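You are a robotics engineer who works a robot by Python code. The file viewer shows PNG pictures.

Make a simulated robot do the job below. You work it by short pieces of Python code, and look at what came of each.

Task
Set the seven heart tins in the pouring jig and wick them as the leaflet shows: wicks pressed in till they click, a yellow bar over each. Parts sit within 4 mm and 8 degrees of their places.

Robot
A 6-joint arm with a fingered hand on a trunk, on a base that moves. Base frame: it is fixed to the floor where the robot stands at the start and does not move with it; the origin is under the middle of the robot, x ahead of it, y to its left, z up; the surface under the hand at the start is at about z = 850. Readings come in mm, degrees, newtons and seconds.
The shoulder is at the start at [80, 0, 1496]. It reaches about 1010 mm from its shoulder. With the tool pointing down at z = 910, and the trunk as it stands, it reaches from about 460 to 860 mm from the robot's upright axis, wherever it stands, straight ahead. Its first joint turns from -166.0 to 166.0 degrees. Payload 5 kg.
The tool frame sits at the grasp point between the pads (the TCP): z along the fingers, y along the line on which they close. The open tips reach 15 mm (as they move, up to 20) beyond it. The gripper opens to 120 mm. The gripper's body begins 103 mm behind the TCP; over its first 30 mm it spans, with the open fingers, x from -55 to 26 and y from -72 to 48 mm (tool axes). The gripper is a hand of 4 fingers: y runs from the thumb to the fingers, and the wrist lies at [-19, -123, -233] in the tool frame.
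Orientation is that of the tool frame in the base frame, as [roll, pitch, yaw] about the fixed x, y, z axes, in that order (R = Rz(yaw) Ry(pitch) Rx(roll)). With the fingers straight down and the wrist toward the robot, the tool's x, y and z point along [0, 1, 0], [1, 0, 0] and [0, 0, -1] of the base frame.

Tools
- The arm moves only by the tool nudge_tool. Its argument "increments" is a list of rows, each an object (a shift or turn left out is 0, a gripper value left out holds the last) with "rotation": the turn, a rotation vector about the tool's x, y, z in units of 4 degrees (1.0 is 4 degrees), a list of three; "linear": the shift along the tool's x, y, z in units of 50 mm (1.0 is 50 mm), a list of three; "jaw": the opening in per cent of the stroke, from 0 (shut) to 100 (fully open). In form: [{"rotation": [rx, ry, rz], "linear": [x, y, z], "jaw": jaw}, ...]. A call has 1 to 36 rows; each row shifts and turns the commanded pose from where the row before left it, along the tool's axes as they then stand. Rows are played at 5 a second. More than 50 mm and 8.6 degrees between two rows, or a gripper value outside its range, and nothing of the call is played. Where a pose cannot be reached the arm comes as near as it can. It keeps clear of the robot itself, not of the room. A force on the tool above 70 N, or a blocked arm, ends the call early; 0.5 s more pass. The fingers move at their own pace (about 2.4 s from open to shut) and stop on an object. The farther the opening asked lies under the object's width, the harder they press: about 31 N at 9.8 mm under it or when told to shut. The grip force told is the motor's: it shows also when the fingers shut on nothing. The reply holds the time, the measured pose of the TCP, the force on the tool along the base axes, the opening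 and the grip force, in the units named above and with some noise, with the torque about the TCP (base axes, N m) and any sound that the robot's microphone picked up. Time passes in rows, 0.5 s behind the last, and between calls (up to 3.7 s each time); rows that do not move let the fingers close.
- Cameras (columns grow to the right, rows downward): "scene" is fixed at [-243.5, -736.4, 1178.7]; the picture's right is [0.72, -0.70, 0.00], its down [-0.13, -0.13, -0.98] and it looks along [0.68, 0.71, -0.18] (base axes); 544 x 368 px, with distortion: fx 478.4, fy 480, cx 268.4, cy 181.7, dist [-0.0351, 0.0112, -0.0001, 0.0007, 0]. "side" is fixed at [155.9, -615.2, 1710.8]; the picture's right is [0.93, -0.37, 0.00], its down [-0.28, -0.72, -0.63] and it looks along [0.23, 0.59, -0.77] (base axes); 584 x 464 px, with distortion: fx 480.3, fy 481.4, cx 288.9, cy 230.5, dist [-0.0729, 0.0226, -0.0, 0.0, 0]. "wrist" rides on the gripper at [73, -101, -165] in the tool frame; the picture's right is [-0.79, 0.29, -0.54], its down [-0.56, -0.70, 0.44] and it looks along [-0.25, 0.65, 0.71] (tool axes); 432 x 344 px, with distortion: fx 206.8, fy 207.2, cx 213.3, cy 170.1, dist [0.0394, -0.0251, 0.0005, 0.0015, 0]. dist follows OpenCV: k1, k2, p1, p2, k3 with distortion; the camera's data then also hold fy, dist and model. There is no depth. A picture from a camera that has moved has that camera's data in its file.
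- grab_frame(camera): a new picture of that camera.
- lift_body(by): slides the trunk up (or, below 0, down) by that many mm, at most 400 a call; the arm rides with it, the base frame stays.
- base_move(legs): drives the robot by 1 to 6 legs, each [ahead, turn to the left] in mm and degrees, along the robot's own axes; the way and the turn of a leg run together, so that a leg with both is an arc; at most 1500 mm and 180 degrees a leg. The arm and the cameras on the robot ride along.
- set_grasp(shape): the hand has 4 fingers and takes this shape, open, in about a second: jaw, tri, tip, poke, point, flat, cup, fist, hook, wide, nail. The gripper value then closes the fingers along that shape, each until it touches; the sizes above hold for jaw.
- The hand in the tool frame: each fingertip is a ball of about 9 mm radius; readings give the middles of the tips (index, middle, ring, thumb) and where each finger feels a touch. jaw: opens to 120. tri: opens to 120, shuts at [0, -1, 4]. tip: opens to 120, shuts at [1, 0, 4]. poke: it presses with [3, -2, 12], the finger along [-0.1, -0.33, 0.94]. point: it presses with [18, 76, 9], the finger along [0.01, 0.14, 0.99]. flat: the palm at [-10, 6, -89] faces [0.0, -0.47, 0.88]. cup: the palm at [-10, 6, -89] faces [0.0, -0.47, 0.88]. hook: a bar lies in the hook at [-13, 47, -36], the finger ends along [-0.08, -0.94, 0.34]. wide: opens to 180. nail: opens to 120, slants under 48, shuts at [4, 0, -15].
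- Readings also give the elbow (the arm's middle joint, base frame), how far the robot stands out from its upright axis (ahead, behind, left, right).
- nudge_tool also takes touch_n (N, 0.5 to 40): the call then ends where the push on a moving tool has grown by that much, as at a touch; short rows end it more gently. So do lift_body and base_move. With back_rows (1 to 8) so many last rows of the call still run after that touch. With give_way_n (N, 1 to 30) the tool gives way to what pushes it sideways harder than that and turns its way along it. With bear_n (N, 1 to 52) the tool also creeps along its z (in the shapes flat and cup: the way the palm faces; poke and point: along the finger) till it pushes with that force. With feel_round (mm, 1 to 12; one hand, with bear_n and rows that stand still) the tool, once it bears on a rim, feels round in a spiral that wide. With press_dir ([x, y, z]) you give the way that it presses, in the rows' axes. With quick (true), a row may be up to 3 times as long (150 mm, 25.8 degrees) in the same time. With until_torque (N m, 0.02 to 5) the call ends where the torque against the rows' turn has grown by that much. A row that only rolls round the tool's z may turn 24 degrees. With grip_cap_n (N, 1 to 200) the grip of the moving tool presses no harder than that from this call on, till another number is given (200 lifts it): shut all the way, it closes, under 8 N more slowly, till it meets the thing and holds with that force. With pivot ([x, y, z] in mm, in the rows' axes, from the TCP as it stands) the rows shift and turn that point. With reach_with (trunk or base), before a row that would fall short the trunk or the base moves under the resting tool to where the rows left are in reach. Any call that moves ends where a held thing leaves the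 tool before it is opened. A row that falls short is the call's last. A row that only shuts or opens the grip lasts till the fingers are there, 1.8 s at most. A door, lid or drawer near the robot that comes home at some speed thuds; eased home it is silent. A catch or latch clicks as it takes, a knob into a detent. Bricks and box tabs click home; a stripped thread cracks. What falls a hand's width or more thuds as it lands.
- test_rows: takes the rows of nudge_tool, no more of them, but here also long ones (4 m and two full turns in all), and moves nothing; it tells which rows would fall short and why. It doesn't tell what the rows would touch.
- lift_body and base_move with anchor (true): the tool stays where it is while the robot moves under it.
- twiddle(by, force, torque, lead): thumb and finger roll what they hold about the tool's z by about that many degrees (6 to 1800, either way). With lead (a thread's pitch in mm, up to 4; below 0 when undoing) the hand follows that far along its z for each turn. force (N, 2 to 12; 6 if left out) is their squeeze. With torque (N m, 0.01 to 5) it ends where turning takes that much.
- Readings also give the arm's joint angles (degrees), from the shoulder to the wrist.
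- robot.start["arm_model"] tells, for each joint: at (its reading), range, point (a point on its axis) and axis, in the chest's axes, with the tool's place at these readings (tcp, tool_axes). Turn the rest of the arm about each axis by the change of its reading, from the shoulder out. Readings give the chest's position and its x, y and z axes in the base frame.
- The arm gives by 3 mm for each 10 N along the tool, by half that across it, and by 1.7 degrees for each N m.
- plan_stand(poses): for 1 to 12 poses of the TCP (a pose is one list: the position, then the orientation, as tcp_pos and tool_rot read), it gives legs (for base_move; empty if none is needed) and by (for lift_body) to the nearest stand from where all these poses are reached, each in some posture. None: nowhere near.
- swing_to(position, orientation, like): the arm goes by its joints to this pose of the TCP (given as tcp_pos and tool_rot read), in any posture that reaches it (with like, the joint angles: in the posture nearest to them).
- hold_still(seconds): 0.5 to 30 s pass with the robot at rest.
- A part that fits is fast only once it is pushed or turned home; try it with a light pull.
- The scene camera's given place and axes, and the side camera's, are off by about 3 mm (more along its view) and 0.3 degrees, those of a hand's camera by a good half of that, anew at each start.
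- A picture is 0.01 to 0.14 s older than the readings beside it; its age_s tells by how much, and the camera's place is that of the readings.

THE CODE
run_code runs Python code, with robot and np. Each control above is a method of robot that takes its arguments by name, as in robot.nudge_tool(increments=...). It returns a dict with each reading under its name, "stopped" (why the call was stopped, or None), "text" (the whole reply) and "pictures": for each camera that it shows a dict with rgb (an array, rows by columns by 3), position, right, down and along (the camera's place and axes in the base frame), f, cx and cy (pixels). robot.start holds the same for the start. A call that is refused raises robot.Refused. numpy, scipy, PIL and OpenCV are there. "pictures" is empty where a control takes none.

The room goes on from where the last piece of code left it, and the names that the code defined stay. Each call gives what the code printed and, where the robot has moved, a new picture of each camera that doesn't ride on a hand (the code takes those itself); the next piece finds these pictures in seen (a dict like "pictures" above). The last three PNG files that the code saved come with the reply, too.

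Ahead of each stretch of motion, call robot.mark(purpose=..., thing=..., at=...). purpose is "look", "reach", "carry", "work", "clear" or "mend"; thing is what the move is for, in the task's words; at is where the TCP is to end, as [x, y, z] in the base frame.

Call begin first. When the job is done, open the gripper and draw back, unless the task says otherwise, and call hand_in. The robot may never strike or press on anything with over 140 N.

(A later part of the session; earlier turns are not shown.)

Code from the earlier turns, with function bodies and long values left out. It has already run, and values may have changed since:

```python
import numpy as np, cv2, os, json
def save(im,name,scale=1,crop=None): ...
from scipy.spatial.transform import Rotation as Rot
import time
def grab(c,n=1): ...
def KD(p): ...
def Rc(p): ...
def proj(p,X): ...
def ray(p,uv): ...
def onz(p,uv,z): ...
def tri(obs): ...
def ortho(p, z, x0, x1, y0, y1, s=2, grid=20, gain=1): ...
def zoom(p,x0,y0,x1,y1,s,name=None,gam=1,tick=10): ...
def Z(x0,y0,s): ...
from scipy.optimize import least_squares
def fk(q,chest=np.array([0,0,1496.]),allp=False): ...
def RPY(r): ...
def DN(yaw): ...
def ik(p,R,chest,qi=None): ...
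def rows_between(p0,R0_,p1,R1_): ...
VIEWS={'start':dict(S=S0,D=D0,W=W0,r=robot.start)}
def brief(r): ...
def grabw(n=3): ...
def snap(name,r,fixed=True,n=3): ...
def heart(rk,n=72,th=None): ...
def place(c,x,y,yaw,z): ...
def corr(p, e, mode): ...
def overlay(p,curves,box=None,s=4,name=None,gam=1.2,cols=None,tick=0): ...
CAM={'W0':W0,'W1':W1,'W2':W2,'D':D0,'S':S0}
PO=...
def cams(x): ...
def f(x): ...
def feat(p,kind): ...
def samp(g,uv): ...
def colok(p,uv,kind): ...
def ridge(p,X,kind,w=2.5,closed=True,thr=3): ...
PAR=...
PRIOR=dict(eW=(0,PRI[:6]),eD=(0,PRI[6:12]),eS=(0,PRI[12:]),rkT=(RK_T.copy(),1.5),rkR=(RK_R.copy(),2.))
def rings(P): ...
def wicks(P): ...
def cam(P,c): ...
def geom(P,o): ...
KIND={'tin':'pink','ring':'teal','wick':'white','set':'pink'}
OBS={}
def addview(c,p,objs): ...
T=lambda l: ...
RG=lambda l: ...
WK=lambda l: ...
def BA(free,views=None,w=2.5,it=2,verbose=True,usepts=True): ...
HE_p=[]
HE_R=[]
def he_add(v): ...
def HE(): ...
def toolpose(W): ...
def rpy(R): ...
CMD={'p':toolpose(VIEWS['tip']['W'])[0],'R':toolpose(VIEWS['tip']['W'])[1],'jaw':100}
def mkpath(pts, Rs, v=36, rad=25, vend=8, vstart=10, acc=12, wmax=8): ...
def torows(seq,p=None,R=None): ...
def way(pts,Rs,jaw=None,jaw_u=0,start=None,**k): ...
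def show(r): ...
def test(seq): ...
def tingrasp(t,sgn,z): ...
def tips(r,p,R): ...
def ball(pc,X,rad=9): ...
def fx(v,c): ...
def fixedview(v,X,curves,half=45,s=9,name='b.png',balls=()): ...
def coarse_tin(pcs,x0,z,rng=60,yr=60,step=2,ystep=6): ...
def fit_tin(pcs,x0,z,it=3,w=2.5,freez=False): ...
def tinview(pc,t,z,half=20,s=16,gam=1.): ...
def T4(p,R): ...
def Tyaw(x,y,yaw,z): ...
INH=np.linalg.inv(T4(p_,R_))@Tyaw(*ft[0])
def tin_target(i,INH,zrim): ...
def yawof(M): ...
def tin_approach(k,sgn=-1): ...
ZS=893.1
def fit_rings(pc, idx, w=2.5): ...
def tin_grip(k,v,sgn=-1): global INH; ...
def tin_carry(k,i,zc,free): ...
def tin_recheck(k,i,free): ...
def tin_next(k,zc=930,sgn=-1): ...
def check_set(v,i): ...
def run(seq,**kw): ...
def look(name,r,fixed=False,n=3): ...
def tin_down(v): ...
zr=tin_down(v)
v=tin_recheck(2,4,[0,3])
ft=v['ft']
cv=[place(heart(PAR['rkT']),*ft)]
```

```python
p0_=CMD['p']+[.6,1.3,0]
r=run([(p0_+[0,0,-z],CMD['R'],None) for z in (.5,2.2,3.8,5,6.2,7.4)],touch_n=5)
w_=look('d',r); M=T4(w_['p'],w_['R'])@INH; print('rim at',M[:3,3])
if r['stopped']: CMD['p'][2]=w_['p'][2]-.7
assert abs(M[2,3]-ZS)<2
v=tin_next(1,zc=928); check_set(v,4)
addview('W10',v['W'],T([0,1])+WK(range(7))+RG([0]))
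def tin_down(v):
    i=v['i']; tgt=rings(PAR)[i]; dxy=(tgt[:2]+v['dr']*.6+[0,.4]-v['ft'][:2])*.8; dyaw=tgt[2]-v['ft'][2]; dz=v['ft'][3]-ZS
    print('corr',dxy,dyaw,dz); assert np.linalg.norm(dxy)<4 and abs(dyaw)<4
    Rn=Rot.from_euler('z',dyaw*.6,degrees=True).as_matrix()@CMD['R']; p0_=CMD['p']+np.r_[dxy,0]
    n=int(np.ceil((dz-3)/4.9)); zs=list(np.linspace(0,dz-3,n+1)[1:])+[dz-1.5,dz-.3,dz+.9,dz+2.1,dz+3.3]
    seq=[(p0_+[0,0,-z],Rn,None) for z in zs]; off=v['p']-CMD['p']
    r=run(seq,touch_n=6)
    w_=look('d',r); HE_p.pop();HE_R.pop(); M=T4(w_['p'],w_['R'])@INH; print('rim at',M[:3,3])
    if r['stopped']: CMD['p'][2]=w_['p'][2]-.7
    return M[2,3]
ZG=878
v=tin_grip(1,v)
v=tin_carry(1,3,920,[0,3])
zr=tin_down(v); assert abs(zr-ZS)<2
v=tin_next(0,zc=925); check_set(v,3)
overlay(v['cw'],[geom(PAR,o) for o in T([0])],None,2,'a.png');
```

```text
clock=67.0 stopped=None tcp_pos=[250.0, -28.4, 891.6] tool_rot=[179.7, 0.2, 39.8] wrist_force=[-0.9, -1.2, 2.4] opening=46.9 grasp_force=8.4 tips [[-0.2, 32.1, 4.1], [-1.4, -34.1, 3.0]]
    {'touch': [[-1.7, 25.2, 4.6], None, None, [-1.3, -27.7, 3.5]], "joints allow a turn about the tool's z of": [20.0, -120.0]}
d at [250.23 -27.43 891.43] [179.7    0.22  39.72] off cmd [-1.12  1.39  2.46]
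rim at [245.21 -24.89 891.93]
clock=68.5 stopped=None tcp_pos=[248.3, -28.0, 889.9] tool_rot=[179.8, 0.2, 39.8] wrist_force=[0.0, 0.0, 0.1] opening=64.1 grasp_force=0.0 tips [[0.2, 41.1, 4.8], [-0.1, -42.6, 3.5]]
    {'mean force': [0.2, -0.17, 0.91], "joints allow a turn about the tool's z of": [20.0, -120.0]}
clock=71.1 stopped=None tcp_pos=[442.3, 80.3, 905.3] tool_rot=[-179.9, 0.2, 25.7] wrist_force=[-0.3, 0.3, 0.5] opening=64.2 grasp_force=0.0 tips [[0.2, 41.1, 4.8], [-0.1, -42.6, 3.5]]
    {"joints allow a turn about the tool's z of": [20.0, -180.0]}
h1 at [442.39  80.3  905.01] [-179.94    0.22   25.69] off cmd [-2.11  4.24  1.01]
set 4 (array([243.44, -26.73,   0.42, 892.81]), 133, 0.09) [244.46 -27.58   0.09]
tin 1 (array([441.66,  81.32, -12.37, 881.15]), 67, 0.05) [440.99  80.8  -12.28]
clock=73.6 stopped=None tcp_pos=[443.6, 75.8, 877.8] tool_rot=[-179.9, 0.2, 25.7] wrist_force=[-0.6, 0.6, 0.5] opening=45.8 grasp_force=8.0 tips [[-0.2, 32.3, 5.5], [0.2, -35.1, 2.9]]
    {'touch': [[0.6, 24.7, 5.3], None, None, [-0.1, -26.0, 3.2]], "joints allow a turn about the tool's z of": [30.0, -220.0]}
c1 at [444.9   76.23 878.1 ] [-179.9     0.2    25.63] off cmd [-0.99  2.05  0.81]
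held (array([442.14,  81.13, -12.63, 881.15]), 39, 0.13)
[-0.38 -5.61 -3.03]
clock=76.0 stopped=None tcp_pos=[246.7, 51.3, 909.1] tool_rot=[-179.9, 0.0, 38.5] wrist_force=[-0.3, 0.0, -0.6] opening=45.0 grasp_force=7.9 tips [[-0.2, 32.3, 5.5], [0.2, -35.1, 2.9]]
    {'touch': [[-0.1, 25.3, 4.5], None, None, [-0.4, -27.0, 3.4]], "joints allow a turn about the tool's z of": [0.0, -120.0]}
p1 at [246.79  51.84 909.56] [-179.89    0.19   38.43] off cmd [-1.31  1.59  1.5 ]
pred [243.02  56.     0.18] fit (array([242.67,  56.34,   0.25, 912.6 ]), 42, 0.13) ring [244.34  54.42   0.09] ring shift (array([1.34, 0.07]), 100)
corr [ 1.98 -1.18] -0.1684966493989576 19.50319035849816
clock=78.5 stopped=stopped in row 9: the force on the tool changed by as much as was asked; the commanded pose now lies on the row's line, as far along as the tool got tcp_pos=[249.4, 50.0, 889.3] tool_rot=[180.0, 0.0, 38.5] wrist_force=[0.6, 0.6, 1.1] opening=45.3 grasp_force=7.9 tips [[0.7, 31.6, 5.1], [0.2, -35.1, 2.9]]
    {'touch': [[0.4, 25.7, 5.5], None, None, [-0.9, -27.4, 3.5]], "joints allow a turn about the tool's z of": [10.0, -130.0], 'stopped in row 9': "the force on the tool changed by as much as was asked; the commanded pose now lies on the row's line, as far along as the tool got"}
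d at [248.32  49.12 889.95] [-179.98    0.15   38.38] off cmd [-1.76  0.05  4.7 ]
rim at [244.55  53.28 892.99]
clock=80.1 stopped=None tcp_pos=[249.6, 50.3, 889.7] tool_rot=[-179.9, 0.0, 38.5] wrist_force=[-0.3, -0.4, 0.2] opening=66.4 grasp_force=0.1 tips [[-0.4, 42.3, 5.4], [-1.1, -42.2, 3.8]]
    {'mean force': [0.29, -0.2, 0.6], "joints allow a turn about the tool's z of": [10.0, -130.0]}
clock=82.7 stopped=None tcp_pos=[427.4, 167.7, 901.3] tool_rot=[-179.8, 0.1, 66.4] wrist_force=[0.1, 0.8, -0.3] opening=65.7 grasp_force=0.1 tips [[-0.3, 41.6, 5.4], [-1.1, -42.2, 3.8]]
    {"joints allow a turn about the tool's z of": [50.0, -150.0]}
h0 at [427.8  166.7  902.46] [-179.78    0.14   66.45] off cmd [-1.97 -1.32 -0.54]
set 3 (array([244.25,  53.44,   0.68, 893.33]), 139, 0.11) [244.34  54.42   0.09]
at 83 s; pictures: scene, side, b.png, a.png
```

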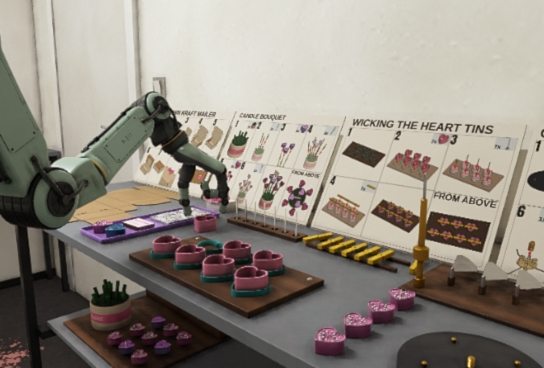

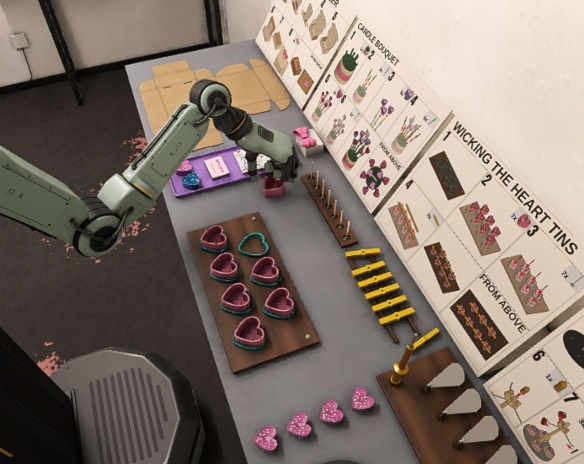

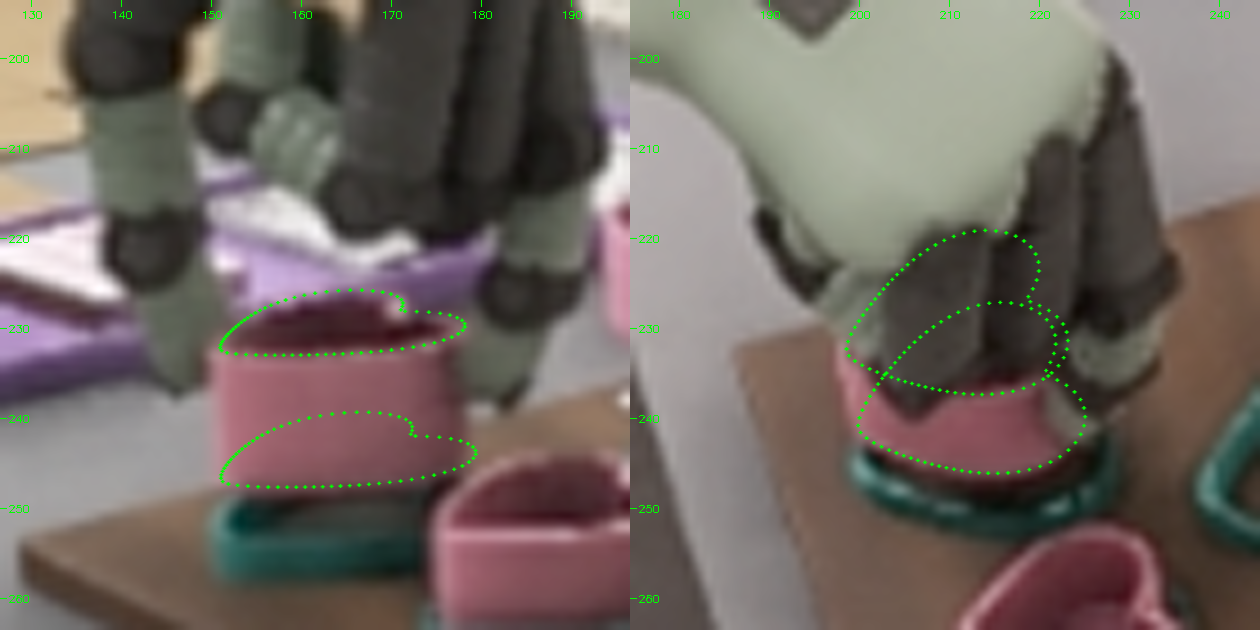

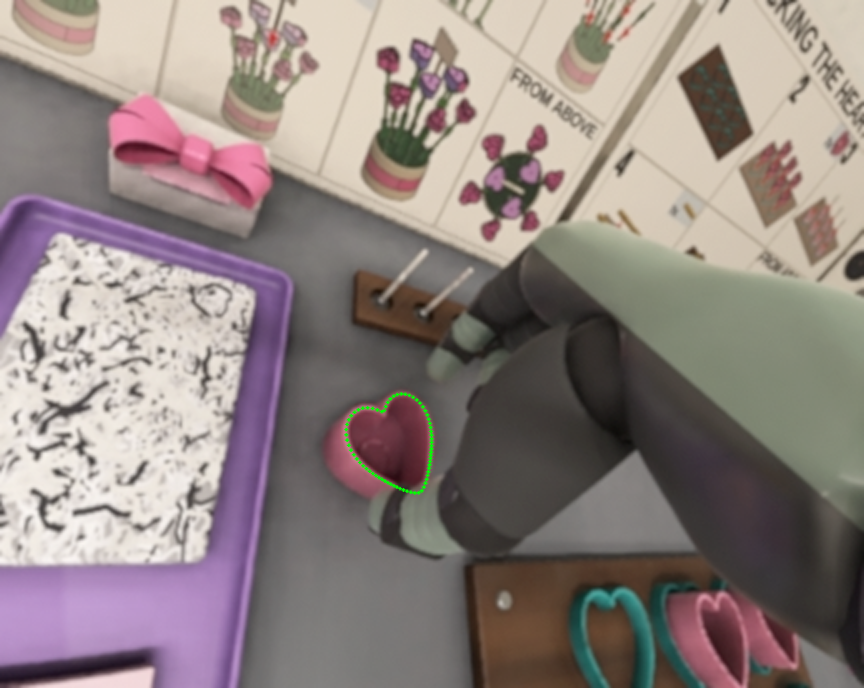

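```python
addview('W11',v['W'],T([0])+WK([0,1])+RG([0])+[('set',1)])
v=tin_grip(0,v)
v=tin_carry(0,0,920,[0])
zr=tin_down(v); print(zr)
zoom(CAM['W7'],0,145,80,225,12,'c.png',gam=1.5)
zoom(CAM['W8'],20,90,200,180,9,'a.png',gam=1.5)
```

```text
tin 0 (array([423.83, 169.44,  28.2 , 881.15]), 65, 0.08) [424.01 169.33  28.53]
clock=85.2 stopped=None tcp_pos=[427.7, 167.7, 878.4] tool_rot=[-179.9, 0.1, 66.4] wrist_force=[-0.1, -0.6, 1.0] opening=48.0 grasp_force=8.3 tips [[0.0, 31.1, 4.9], [0.6, -34.4, 3.0]]
    {'touch': [[0.7, 25.4, 5.1], None, None, [-0.1, -28.3, 2.7]], "joints allow a turn about the tool's z of": [60.0, -180.0]}
c0 at [427.31 167.34 878.1 ] [-179.97    0.05   66.38] off cmd [-3.36 -1.39 -0.27]
held (array([422.11, 170.06,  28.24, 881.15]), 49, 0.14)
[ 0.41 -5.85 -3.04]
clock=87.6 stopped=None tcp_pos=[323.7, 8.3, 909.2] tool_rot=[-180.0, 0.2, 38.2] wrist_force=[0.7, -0.7, -0.3] opening=46.7 grasp_force=7.9 tips [[0.0, 31.1, 4.9], [-1.2, -35.5, 3.9]]
    {'touch': [[0.6, 25.3, 4.5], None, None, [-0.4, -28.1, 3.3]], "joints allow a turn about the tool's z of": [20.0, -130.0]}
p0 at [322.64   8.84 908.07] [-179.91    0.17   38.25] off cmd [-1.91  0.15  0.02]
pred [319.35  13.69   0.11] fit (array([319.07,  13.53,   0.53, 911.12]), 42, 0.2) ring [321.25  13.53   0.09] ring shift (array([-0.29,  1.25]), 29)
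corr [1.61 0.92] -0.4429234233840712 18.022771570693067
clock=89.8 stopped=None tcp_pos=[325.7, 10.3, 888.1] tool_rot=[-179.8, 0.1, 37.8] wrist_force=[-1.1, -1.0, 4.3] opening=46.7 grasp_force=8.7 tips [[0.0, 31.1, 4.9], [-1.0, -35.5, 3.4]]
    {'touch': [[0.9, 24.9, 5.1], None, None, [-1.6, -27.9, 2.8]], "joints allow a turn about the tool's z of": [20.0, -130.0]}
d at [326.27   9.8  888.09] [-179.96    0.12   37.81] off cmd [0.11 0.2  1.36]
rim at [323.01  14.67 891.14]
891.1405113347228
at 90 s; pictures: scene, side, b.png, c.png, a.png
```

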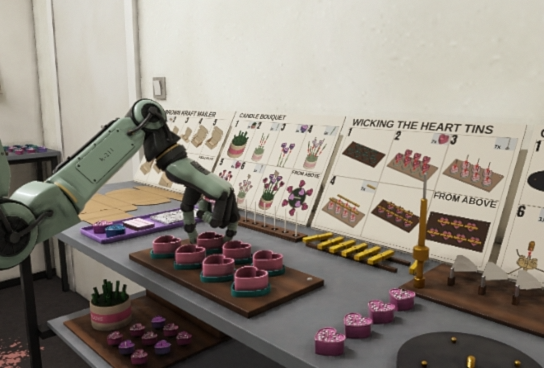

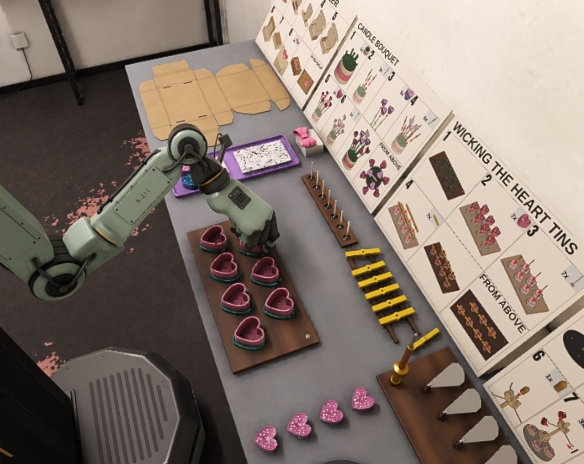

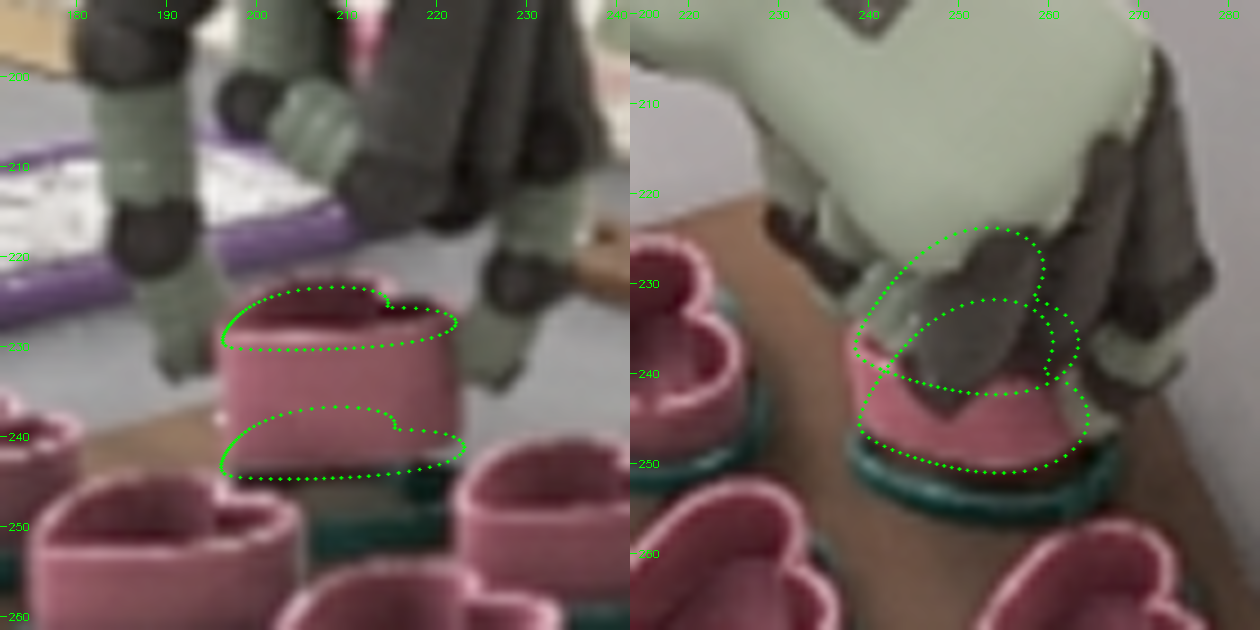

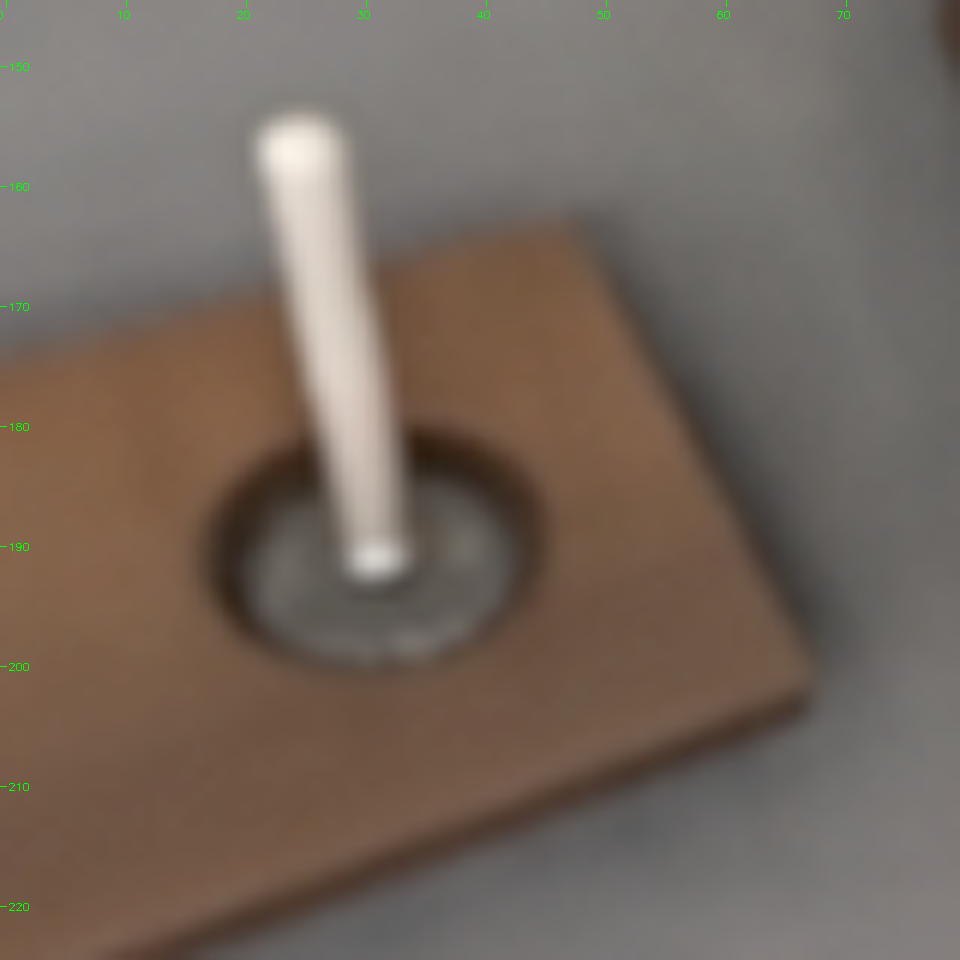

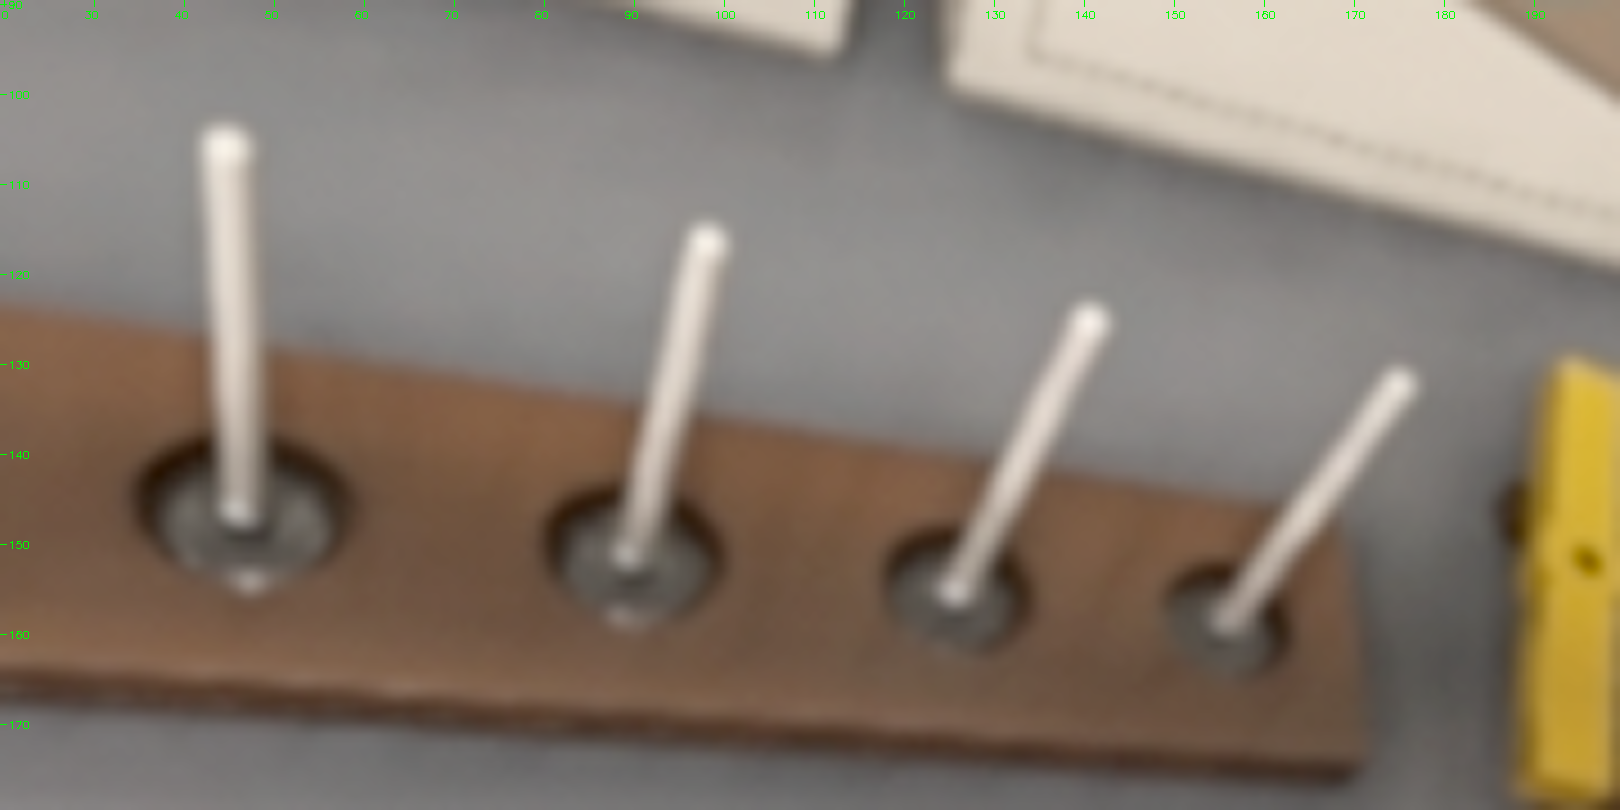

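```python
def deps(o):
    k,i=o
    return {'tin':['rkT','zT','tin%d'%i],'ring':['rkR','zR','jig'],'wick':['wk'],'set':['rkT','zS','set%d'%i]}[k]
def camdeps(c): return ['e'+c[0]]+(['v_'+c] if 'v_'+c in PAR else [])
def BA2(free,views=None,w=2.5,it=3,usepts=True,verbose=True):
    views=views or list(OBS); sl={};j=0
    for k in free: sl[k]=slice(j,j+len(PAR[k])); j+=len(PAR[k])
    N=j
    for outer in range(it):
        blocks=[]
        for c in views:
            cc=cam(PAR,c)
            for o in OBS[c]:
                G=geom(PAR,o)
                if ((G-cc['position'])@cc['along']).min()<40: continue
                ob,n,ok=ridge(cc,G,KIND[o[0]],w,closed=o[0]!='wick')
                if ok.sum()>3: blocks.append((c,deps(o),(lambda P,cc,o=o,ob=ob[ok],n=n[ok],ok=ok:((proj(cc,geom(P,o)[ok])-ob)*n).sum(1)),.3,.3))
        if usepts:
            for n_ in PO:
                for c,u in PO[n_].items():
                    if c in views or c=='W0': blocks.append((c,['p_'+n_],(lambda P,cc,n_=n_,u=u:proj(cc,P['p_'+n_])-u),.6,1.3))
        for inner in range(3):
            H=np.zeros((N,N));g=np.zeros(N); stat={}
            cp={}
            for c in set(b[0] for b in blocks):
                cp[c]={None:cam(PAR,c)}
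                for m in range(6):
                    P=dict(PAR);P['e'+c[0]]=PAR['e'+c[0]].copy();P['e'+c[0]][m]+=1e-3; cp[c][m]=cam(P,c)
            for c,dp,fn,sc,wt in blocks:
                r0=fn(PAR,cp[c][None]); J=np.zeros((len(r0),N)); stat.setdefault(c,[]).append(r0)
                Jc=np.stack([(fn(PAR,cp[c][m])-r0)/1e-3 for m in range(6)],1)
                for k in camdeps(c):
                    if k in sl: J[:,sl[k]]=Jc
                for k in dp:
                    if k in sl:
                        for m in range(len(PAR[k])):
                            P=dict(PAR);P[k]=PAR[k].copy();P[k][m]+=1e-3; J[:,sl[k].start+m]=(fn(P,cp[c][None])-r0)/1e-3
                W_=(wt/sc)**2/(1+(r0/sc)**2); H+=J.T@(J*W_[:,None]); g+=J.T@(W_*r0)
            for k in free:
                if k in PRIOR:
                    iv=np.broadcast_to(1/np.asarray(PRIOR[k][1],float)**2,PAR[k].shape); H[sl[k],sl[k]]+=np.diag(iv); g[sl[k]]+=iv*(PAR[k]-PRIOR[k][0])
            H+=np.eye(N)*1e-4; dx=-np.linalg.solve(H,g)
            for k in free: PAR[k]=PAR[k]+dx[sl[k]]
        w=max(1.5,w*.75)
    if verbose: print({c:(len(np.concatenate(e)),round(float(np.median(np.abs(np.concatenate(e)))),2)) for c,e in stat.items()})
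    sd=np.sqrt(np.diag(np.linalg.inv(H))); return {k:sd[sl[k]] for k in free}
for k in PAR:
    if k.startswith('v_'): PRIOR[k]=(0,np.array([.8,.8,.8,.07,.07,.07]))
for nm,i in (('h4',6),('h3',5),('h2',1),('h1',4),('h0',3)):
    addview('S'+nm,VIEWS[nm]['S'],[('set',i)]); addview('D'+nm,VIEWS[nm]['D'],[('set',i)])
addview('W12',VIEWS['p5']['W'],RG([5])+[('set',2)]); addview('W13',VIEWS['p4']['W'],RG([4,1])+[('set',2)]); addview('W14',VIEWS['p3']['W'],RG([0])); addview('W15',VIEWS['p2']['W'],RG([0,3])+[('set',1)])
z3=Z(0,0,3)
PO['post']['W7']=z3(1143,215); PO['b1']['W7']=z3(283,462); PO['b4']['W7']=z3(540,413); PO['b1']['W8']=Z(20,90,9)(1587,558); PO['screwR']['W8']=z3(920,863)
PO['w7']['W7']=Z(0,145,12)(300,148);PO['w7']['W8']=Z(20,90,9)(1399,383);PO['w4']['W8']=Z(20,90,9)(226,146);PO['w7b']['W7']=Z(0,145,12)(375,560);PO['w7b']['W8']=Z(20,90,9)(1224,622)
PO['w7'].pop('W2',None); PO['screwL']['W11']=Z(0,0,2)(504,600)
t=time.time(); sd=BA2(list(PAR),w=3,it=3); print(time.time()-t)
for k in PAR: print(k,PAR[k],sd.get(k))
```

```text
{'W1': (682, 0.09), 'W2': (631, 0.07), 'D': (1076, 0.1), 'S': (542, 0.14), 'W3': (625, 0.07), 'W4': (600, 0.08), 'W5': (213, 0.11), 'W6': (159, 0.12), 'S3': (64, 0.25), 'D3': (72, 0.04), 'W7': (280, 0.08), 'W8': (255, 0.08), 'W9': (432, 0.08), 'W10': (245, 0.09), 'W11': (199, 0.07), 'Sh4': (69, 0.13), 'Dh4': (72, 0.08), 'Sh3': (66, 0.09), 'Dh3': (72, 0.06), 'Sh2': (72, 0.17), 'Dh2': (72, 0.09), 'Sh1': (59, 0.13), 'Dh1': (72, 0.09), 'Sh0': (65, 0.19), 'Dh0': (72, 0.07), 'W12': (144, 0.08), 'W13': (216, 0.13), 'W14': (72, 0.17), 'W15': (216, 0.07), 'W0': (18, 0.06)}
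24.977205276489258
eW [-1.11  1.03 -2.16 -0.09  0.07  0.06] [0.75 0.64 0.96 0.05 0.05 0.05]
eD [ 3.19 -0.75 -0.79 -0.02  0.09 -0.3 ] [1.52 1.48 1.49 0.08 0.08 0.08]
eS [ 3.03 -1.22  4.06 -0.14  0.16  0.12] [1.26 1.42 1.5  0.06 0.07 0.06]
rkT [18.39 21.9  25.82 29.3  30.3  28.5  24.57 20.87 20.03 21.99 24.25 25.36] [0.6  0.61 0.62 0.53 0.34 0.11 0.21 0.31 0.35 0.42 0.49 0.54]
rkR [25.76 28.45 31.5  34.35 35.23 33.68 29.97 26.02 25.11 27.36 29.63 30.54] [0.75 0.78 0.78 0.69 0.46 0.17 0.22 0.4  0.47 0.57 0.67 0.72]
zT [881.19] [1.32]
zR [873.08] [1.31]
jig [322.33  13.29   0.02  81.93  76.84] [0.78 0.33 0.07 0.11 0.13]
wk [529.61 168.9    0.11  33.97] [0.54 0.49 0.13 0.07]
tin0 [424.77 168.59  28.27] [0.63 0.5  0.52]
tin1 [441.82  80.12 -12.44] [0.64 0.4  0.46]
tin2 [432.09   3.5    5.25] [0.63 0.35 0.48]
tin3 [445.43 -68.41  18.76] [0.6  0.39 0.51]
tin4 [ 432.21 -140.29   -7.86] [0.63 0.36 0.56]
tin5 [ 440.18 -211.38  -14.35] [0.64 0.41 0.76]
tin6 [ 398.65 -309.03   -8.29] [0.68 0.48 1.02]
p_screwL [352.42  93.96 864.79] [0.46 0.5  1.41]
p_screwR [ 352.62 -230.11  864.52] [0.41 0.41 1.36]
p_w1 [530.1  169.07 916.63] [0.76 0.69 1.76]
p_w4 [530.66  66.63 915.71] [0.71 0.46 1.59]
p_w7 [530.29 -35.18 916.46] [0.59 0.45 1.54]
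p_w1b [529.41 168.71 862.16] [0.75 0.73 1.71]
p_w7b [529.77 -34.79 861.31] [0.58 0.46 1.55]
p_b1 [543.62 -88.63 868.88] [0.64 0.59 1.65]
p_b4 [ 535.6  -192.94  868.68] [0.55 0.59 1.5 ]
p_lc [617.62  -2.31 855.55] [1.   0.78 1.99]
p_lc2 [617.31  10.83 855.57] [1.11 0.77 2.02]
p_jFL [369.49 110.94 863.66] [0.69 0.7  1.74]
p_jFR [ 368.25 -248.25  862.7 ] [1.08 1.06 1.74]
p_jNR [ 195.94 -247.66  861.88] [0.9  1.06 1.64]
p_jNL [195.67 109.48 861.57] [1.12 1.99 1.91]
p_post [ 465.7  -372.69 1050.2 ] [0.6  0.78 1.37]
v_W0 [ 0.1   0.37 -0.19 -0.02  0.01 -0.01] [0.57 0.59 0.62 0.06 0.06 0.06]
v_W1 [ 0.18  0.25 -0.15 -0.02 -0.    0.01] [0.47 0.48 0.41 0.05 0.05 0.05]
v_W2 [-0.34 -0.9   0.55  0.05 -0.01  0.01] [0.38 0.41 0.33 0.06 0.05 0.04]
v_W3 [-0.61  0.32 -0.04 -0.01 -0.04 -0.01] [0.47 0.46 0.44 0.05 0.06 0.05]
tin7 [ 349.45 -287.85  -21.56] [0.64 0.48 0.85]
v_W4 [ 0.23  0.49 -0.   -0.03  0.03  0.07] [0.42 0.44 0.39 0.05 0.05 0.05]
v_W5 [-0.07 -0.73 -0.3   0.02  0.01  0.02] [0.43 0.44 0.41 0.06 0.06 0.06]
v_W6 [-0.8  -0.61 -0.77  0.01 -0.02 -0.  ] [0.38 0.39 0.39 0.06 0.06 0.06]
set2 [ 321.85 -151.17   -0.28] [0.62 0.34 0.48]
zS [893.26] [1.3]
set6 [ 245.79 -191.32   -0.73] [0.66 0.43 0.87]
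v_W7 [ 0.64 -1.33 -0.52  0.03  0.03  0.03] [0.35 0.33 0.32 0.06 0.06 0.05]
set5 [ 244.53 -109.2    -0.76] [0.7  0.49 1.52]
v_W8 [ 0.35 -0.41  0.15  0.01  0.01  0.  ] [0.34 0.31 0.31 0.06 0.06 0.05]
set1 [320.98 -68.45   0.06] [0.62 0.36 0.67]
v_W9 [-0.01  0.33 -1.36 -0.02 -0.   -0.02] [0.33 0.33 0.31 0.06 0.05 0.05]
set4 [244.26 -27.33   0.5 ] [0.72 0.53 1.67]
v_W10 [-0.01 -0.74  0.11  0.01  0.02  0.01] [0.39 0.38 0.39 0.06 0.06 0.06]
set3 [245.24  53.19   0.72] [0.75 0.6  1.81]
v_W11 [ 0.15 -0.69 -0.07  0.03 -0.01 -0.02] [0.42 0.42 0.47 0.06 0.06 0.05]
v_W12 [-0.18  0.16  0.24 -0.01 -0.01 -0.01] [0.29 0.29 0.31 0.06 0.06 0.06]
v_W13 [-1.01  0.72  0.12 -0.09 -0.11 -0.01] [0.28 0.28 0.28 0.06 0.06 0.06]
v_W14 [ 0.72  0.24  0.19 -0.01  0.08 -0.04] [0.29 0.29 0.33 0.06 0.06 0.07]
v_W15 [ 0.41 -0.11  0.01  0.02  0.05 -0.01] [0.28 0.28 0.28 0.06 0.06 0.06]
at 90 s; pictures: none, as the robot has not moved
```

```python
ZW=905.5; PC=np.array([.5,-.8,0])
def wick_pose(j):
    R=DN(90); return np.r_[wicks(PAR)[j],ZW]-R@PC,R
g,Rg=wick_pose(6)
a_=CMD['p'].copy();a_[2]=935
robot.mark(purpose='clear',thing='heart tin',at=[float(x) for x in a_])
r=run([(CMD['p']+[0,0,1],CMD['R'],54)])
robot.mark(purpose='reach',thing='wick',at=[float(x) for x in g])
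seq=way([a_,g+[0,0,42],g],[CMD['R'],Rg,Rg],rad=[18,18],jaw=20,jaw_u=1.1); test(seq)
r=run(seq); v=look('w6',r,True); check_set(v,0)
cw=v['cw']; tp=tips(r,v['p'],v['R'])
overlay(cw,[geom(PAR,o) for o in WK(range(7))]+[ball(cw,t) for t in tp],(40,100,300,320),6,'a.png');
fixedview(v,v['p'],[geom(PAR,('wick',6))],half=30,s=13,balls=tp)
```

```text
clock=91.1 stopped=None tcp_pos=[325.6, 10.3, 888.0] tool_rot=[-179.9, 0.1, 37.8] wrist_force=[0.5, 0.3, -0.6] opening=63.6 grasp_force=0.1 tips [[0.5, 41.1, 4.9], [0.6, -42.0, 3.7]]
    {"joints allow a turn about the tool's z of": [20.0, -130.0]}
12 every row is in reach
fingertips at the last pose, as now bent (base frame): [[570.0, -35.0, 900.0], [524.0, -47.0, 963.0], [521.0, -68.0, 973.0], [486.0, -35.0, 901.0]]
clock=94.0 stopped=None tcp_pos=[530.5, -35.0, 905.8] tool_rot=[-179.8, -0.1, 89.9] wrist_force=[-0.1, -0.8, 0.1] opening=23.6 grasp_force=0.1 tips [[0.5, 21.0, 5.0], [0.2, -22.6, 4.1]]
    {"joints allow a turn about the tool's z of": [110.0, -90.0]}
w6 at [531.01 -34.03 906.72] [-179.83   -0.12   89.85] off cmd [0.18 1.38 1.22]
set 0 (array([321.5 ,  13.88,   0.89, 893.32]), 131, 0.11) [322.33  13.29   0.02]
at 94 s; pictures: scene, side, a.png, b.png
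```

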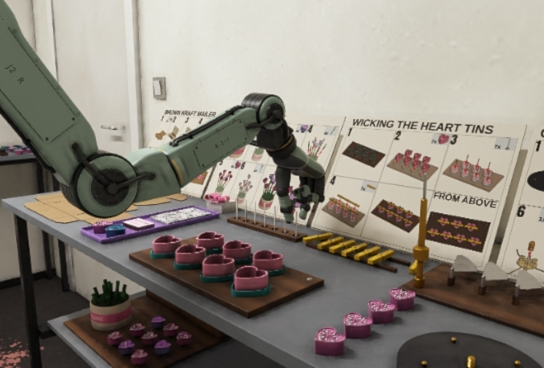

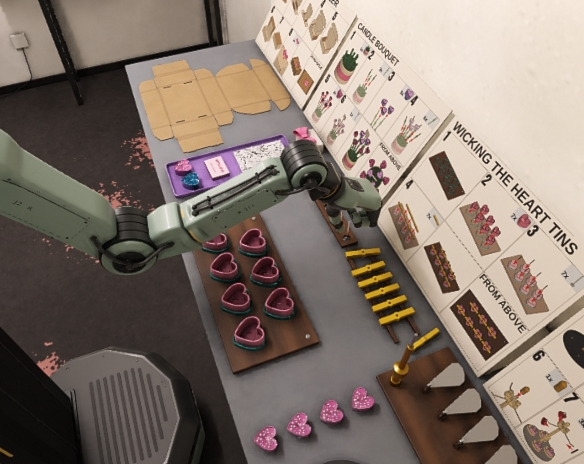

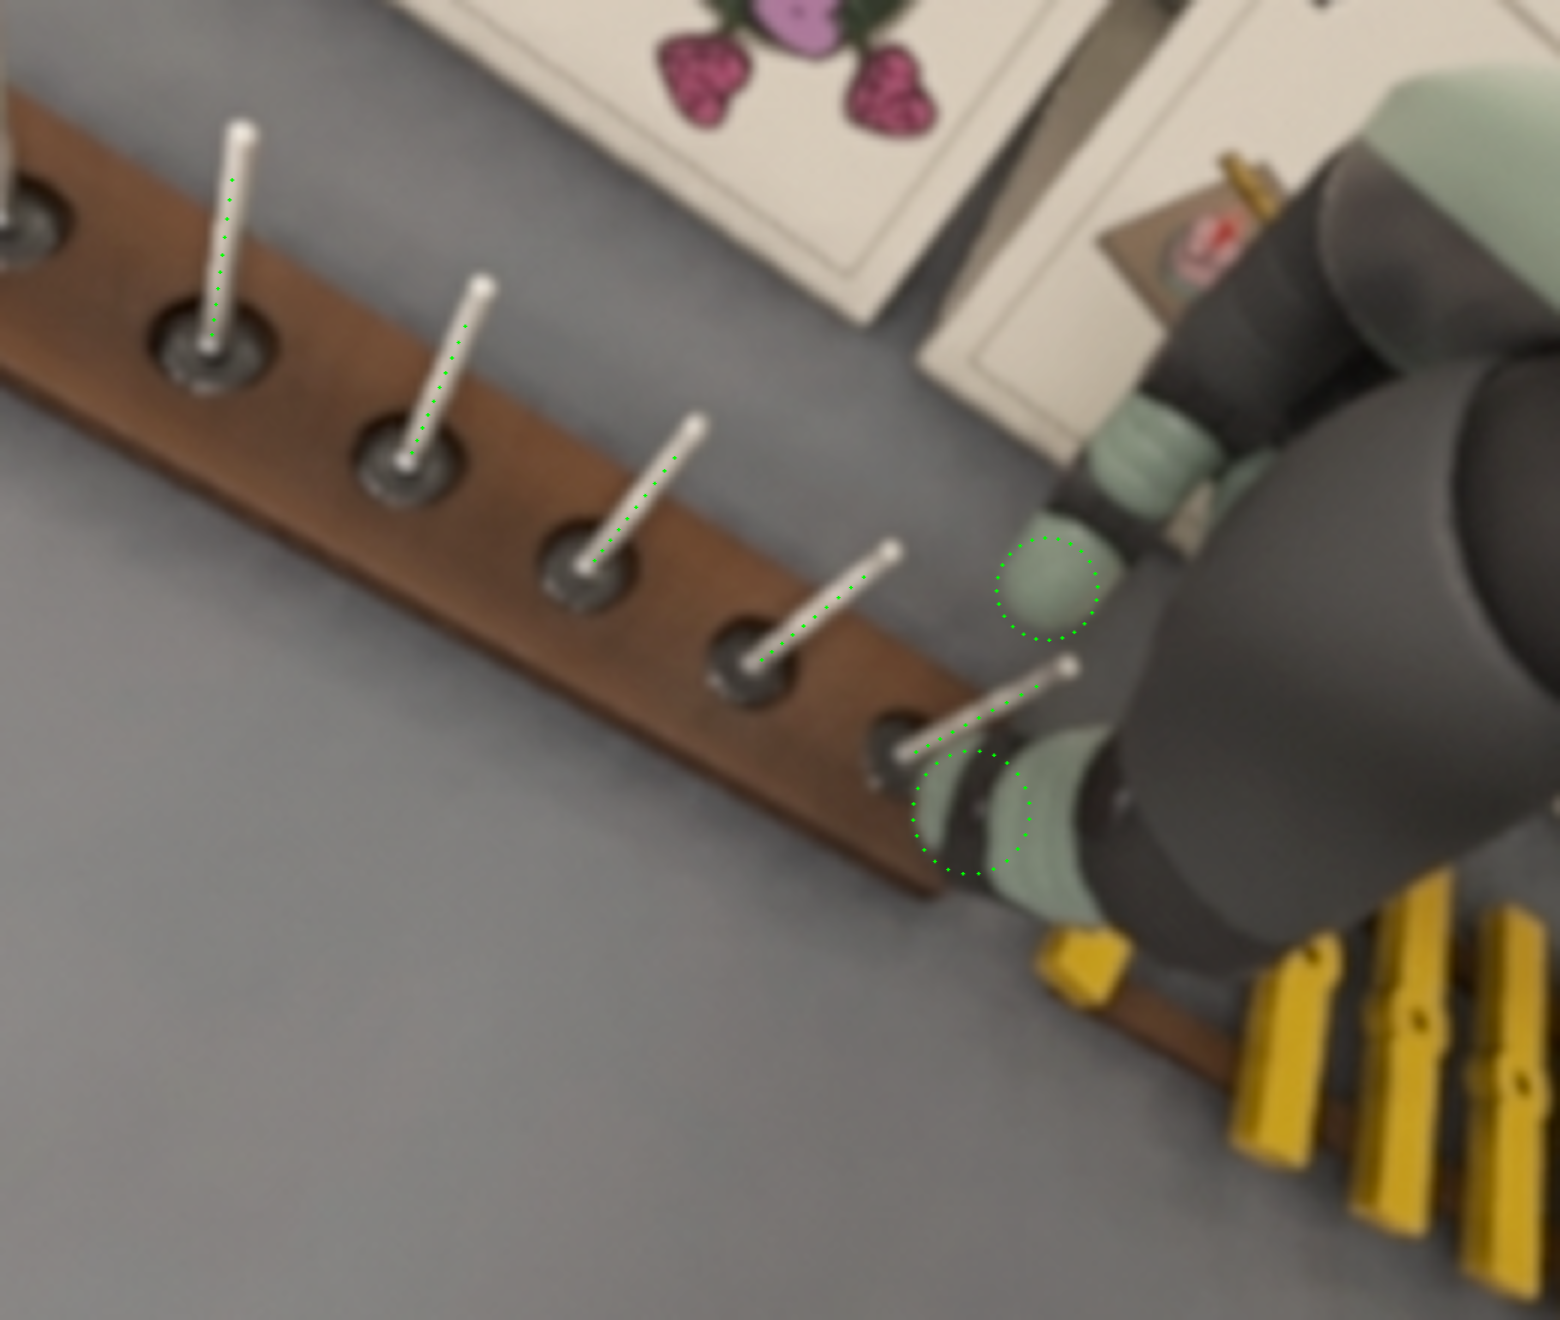

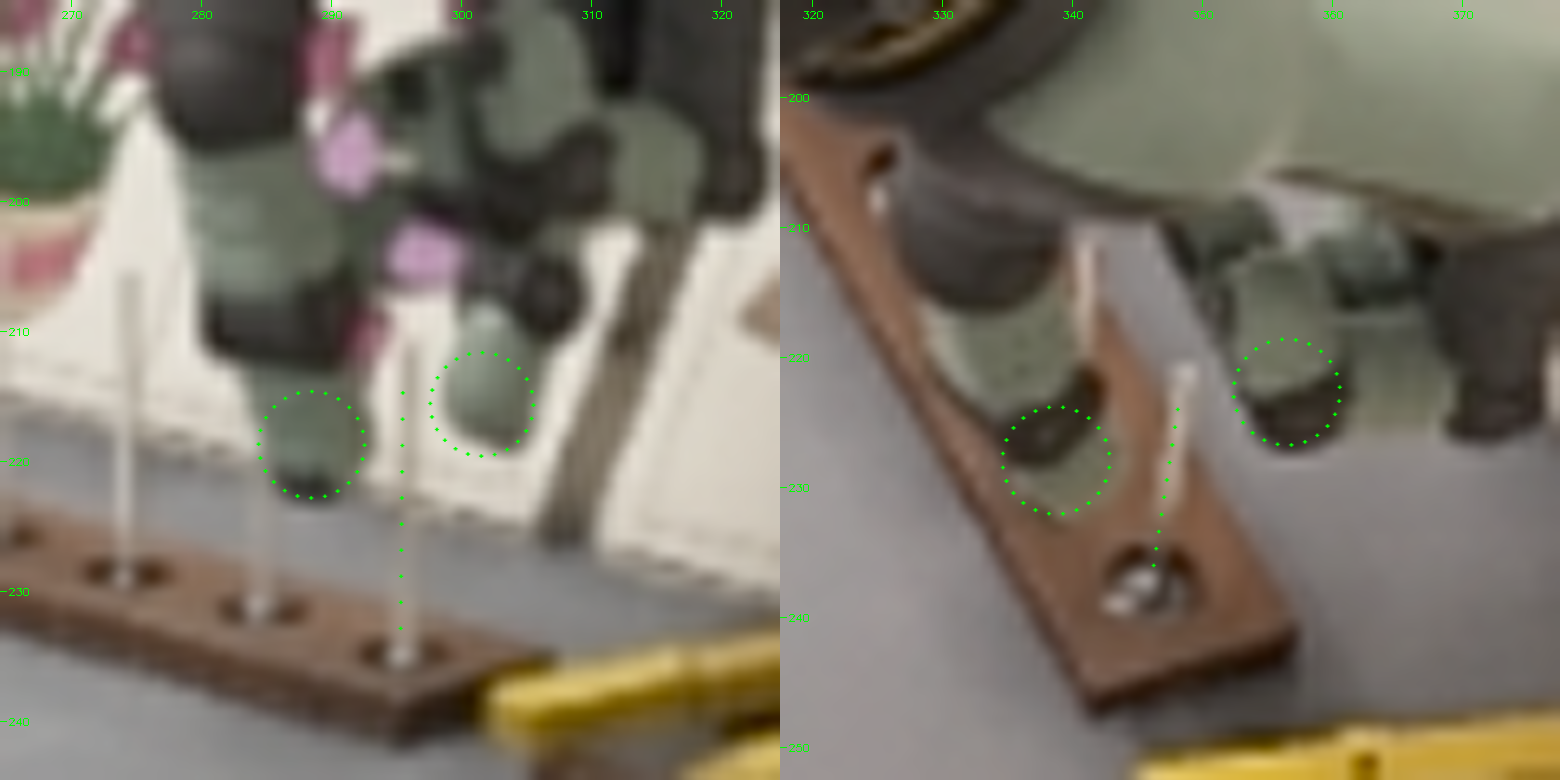

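```python
def refine(v,objs,w=2.5,sig=(.7,.05)):
    # correct this picture's camera pose on things whose places are known
    e=np.zeros(6); base=corr(v['W'],PAR['eW'],0)
    for _ in range(3):
        pc=corr(base,e,0); det=[]
        for o in objs:
            G=geom(PAR,o)
            if ((G-pc['position'])@pc['along']).min()<40: continue
            ob,n,ok=ridge(pc,G,KIND[o[0]],w,closed=o[0]!='wick')
            if ok.sum()>3: det.append((G[ok],ob[ok],n[ok]))
        def f(y):
            q=corr(base,y,0); r=np.concatenate([((proj(q,G)-ob)*n).sum(1) for G,ob,n in det]+[np.zeros(0)])/.3
            return np.r_[np.sign(r)*np.sqrt(np.log1p(r*r))*.6,y[:3]/sig[0],y[3:]/sig[1]]
        s=least_squares(f,e); e=s.x; w=max(1.5,w*.75)
    v['cw']=corr(base,e,0); raw=corr(v['W'],e,0); v['p'],v['R']=toolpose(raw); v['e']=e
    print('refined',e,len(s.fun)-6,'tool',v['p']); return v
v=refine(v,WK(range(2,7)))
def wick_in_tool(v,j): return v['R'].T@(np.r_[wicks(PAR)[j],v['p'][2]-4.5]-v['p'])
dw=wick_in_tool(v,6); print(dw)
gc=CMD['p']+v['R']@((dw-PC)*[1,1,0])
r=run([(gc,CMD['R'],10),(gc,CMD['R'],0)],grip_cap_n=200); print(r['text'])
v=look('wc6',r,True); v=refine(v,WK(range(2,6))); print(wick_in_tool(v,6))
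overlay(v['cw'],[geom(PAR,('wick',6))],(160,180,250,260),12,'a.png');
fixedview(v,v['p']-[0,0,15],[geom(PAR,('wick',6))],half=30,s=13)
```

```text
refined [ 0.25  0.51 -0.12 -0.01  0.   -0.  ] 50 tool [530.61 -34.51 906.72]
[-0.4  -0.57  4.5 ]
clock=96.1 stopped=None tcp_pos=[529.8, -35.1, 904.8] tool_rot=[-179.8, -0.1, 89.9] wrist_force=[1.2, 0.2, -0.2] opening=0.0 grasp_force=22.9 tips [[3.4, 6.9, 5.1], [0.1, -7.2, 2.7]]
    {"joints allow a turn about the tool's z of": [110.0, -90.0]}
clock: 96.1
tcp_pos: [529.8, -35.1, 904.8]
tool_rot: [-179.8, -0.1, 89.9]
wrist_force: [1.2, 0.2, -0.2]
ft_torque: [0.01, 0.02, 0.06]
opening: 0.0
grasp_force: 22.9
shape: tip
fingertips: [[3.4, 6.9, 5.1], [-10.8, -5.4, -54.9], [-32.8, -7.9, -65.9], [0.1, -7.2, 2.7]]
joint angles: [5.7, 26.5, 0.0, 87.1, 3.5, -76.9, -5.3]
elbow: [81.5, -22.2, 1038.9]
joints allow a turn about the tool's z of: [110.0, -90.0]
trunk travel left (down, up): [-665.0, 175.0]
robot x, y, heading: [-211.7, 0.4, -0.1]
stands out: [794.0, 296.0, 338.0, 338.0]
chest position: [-211.6, -1.3, 1386.3]
chest axes: [[1.0, -0.0013, -0.0001], [0.0013, 1.0, 0.0], [0.0001, 0.0, 1.0]]
wc6 at [529.62 -35.68 905.14] [-179.78   -0.11   89.88] off cmd [-1.43  0.63 -0.36]
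refined [-0.19 -0.58  0.21  0.01 -0.    0.01] 40 tool [530.13 -35.24 905.14]
[ 0.32 -0.09  4.5 ]
at 96 s; pictures: scene, side, a.png, b.png
```

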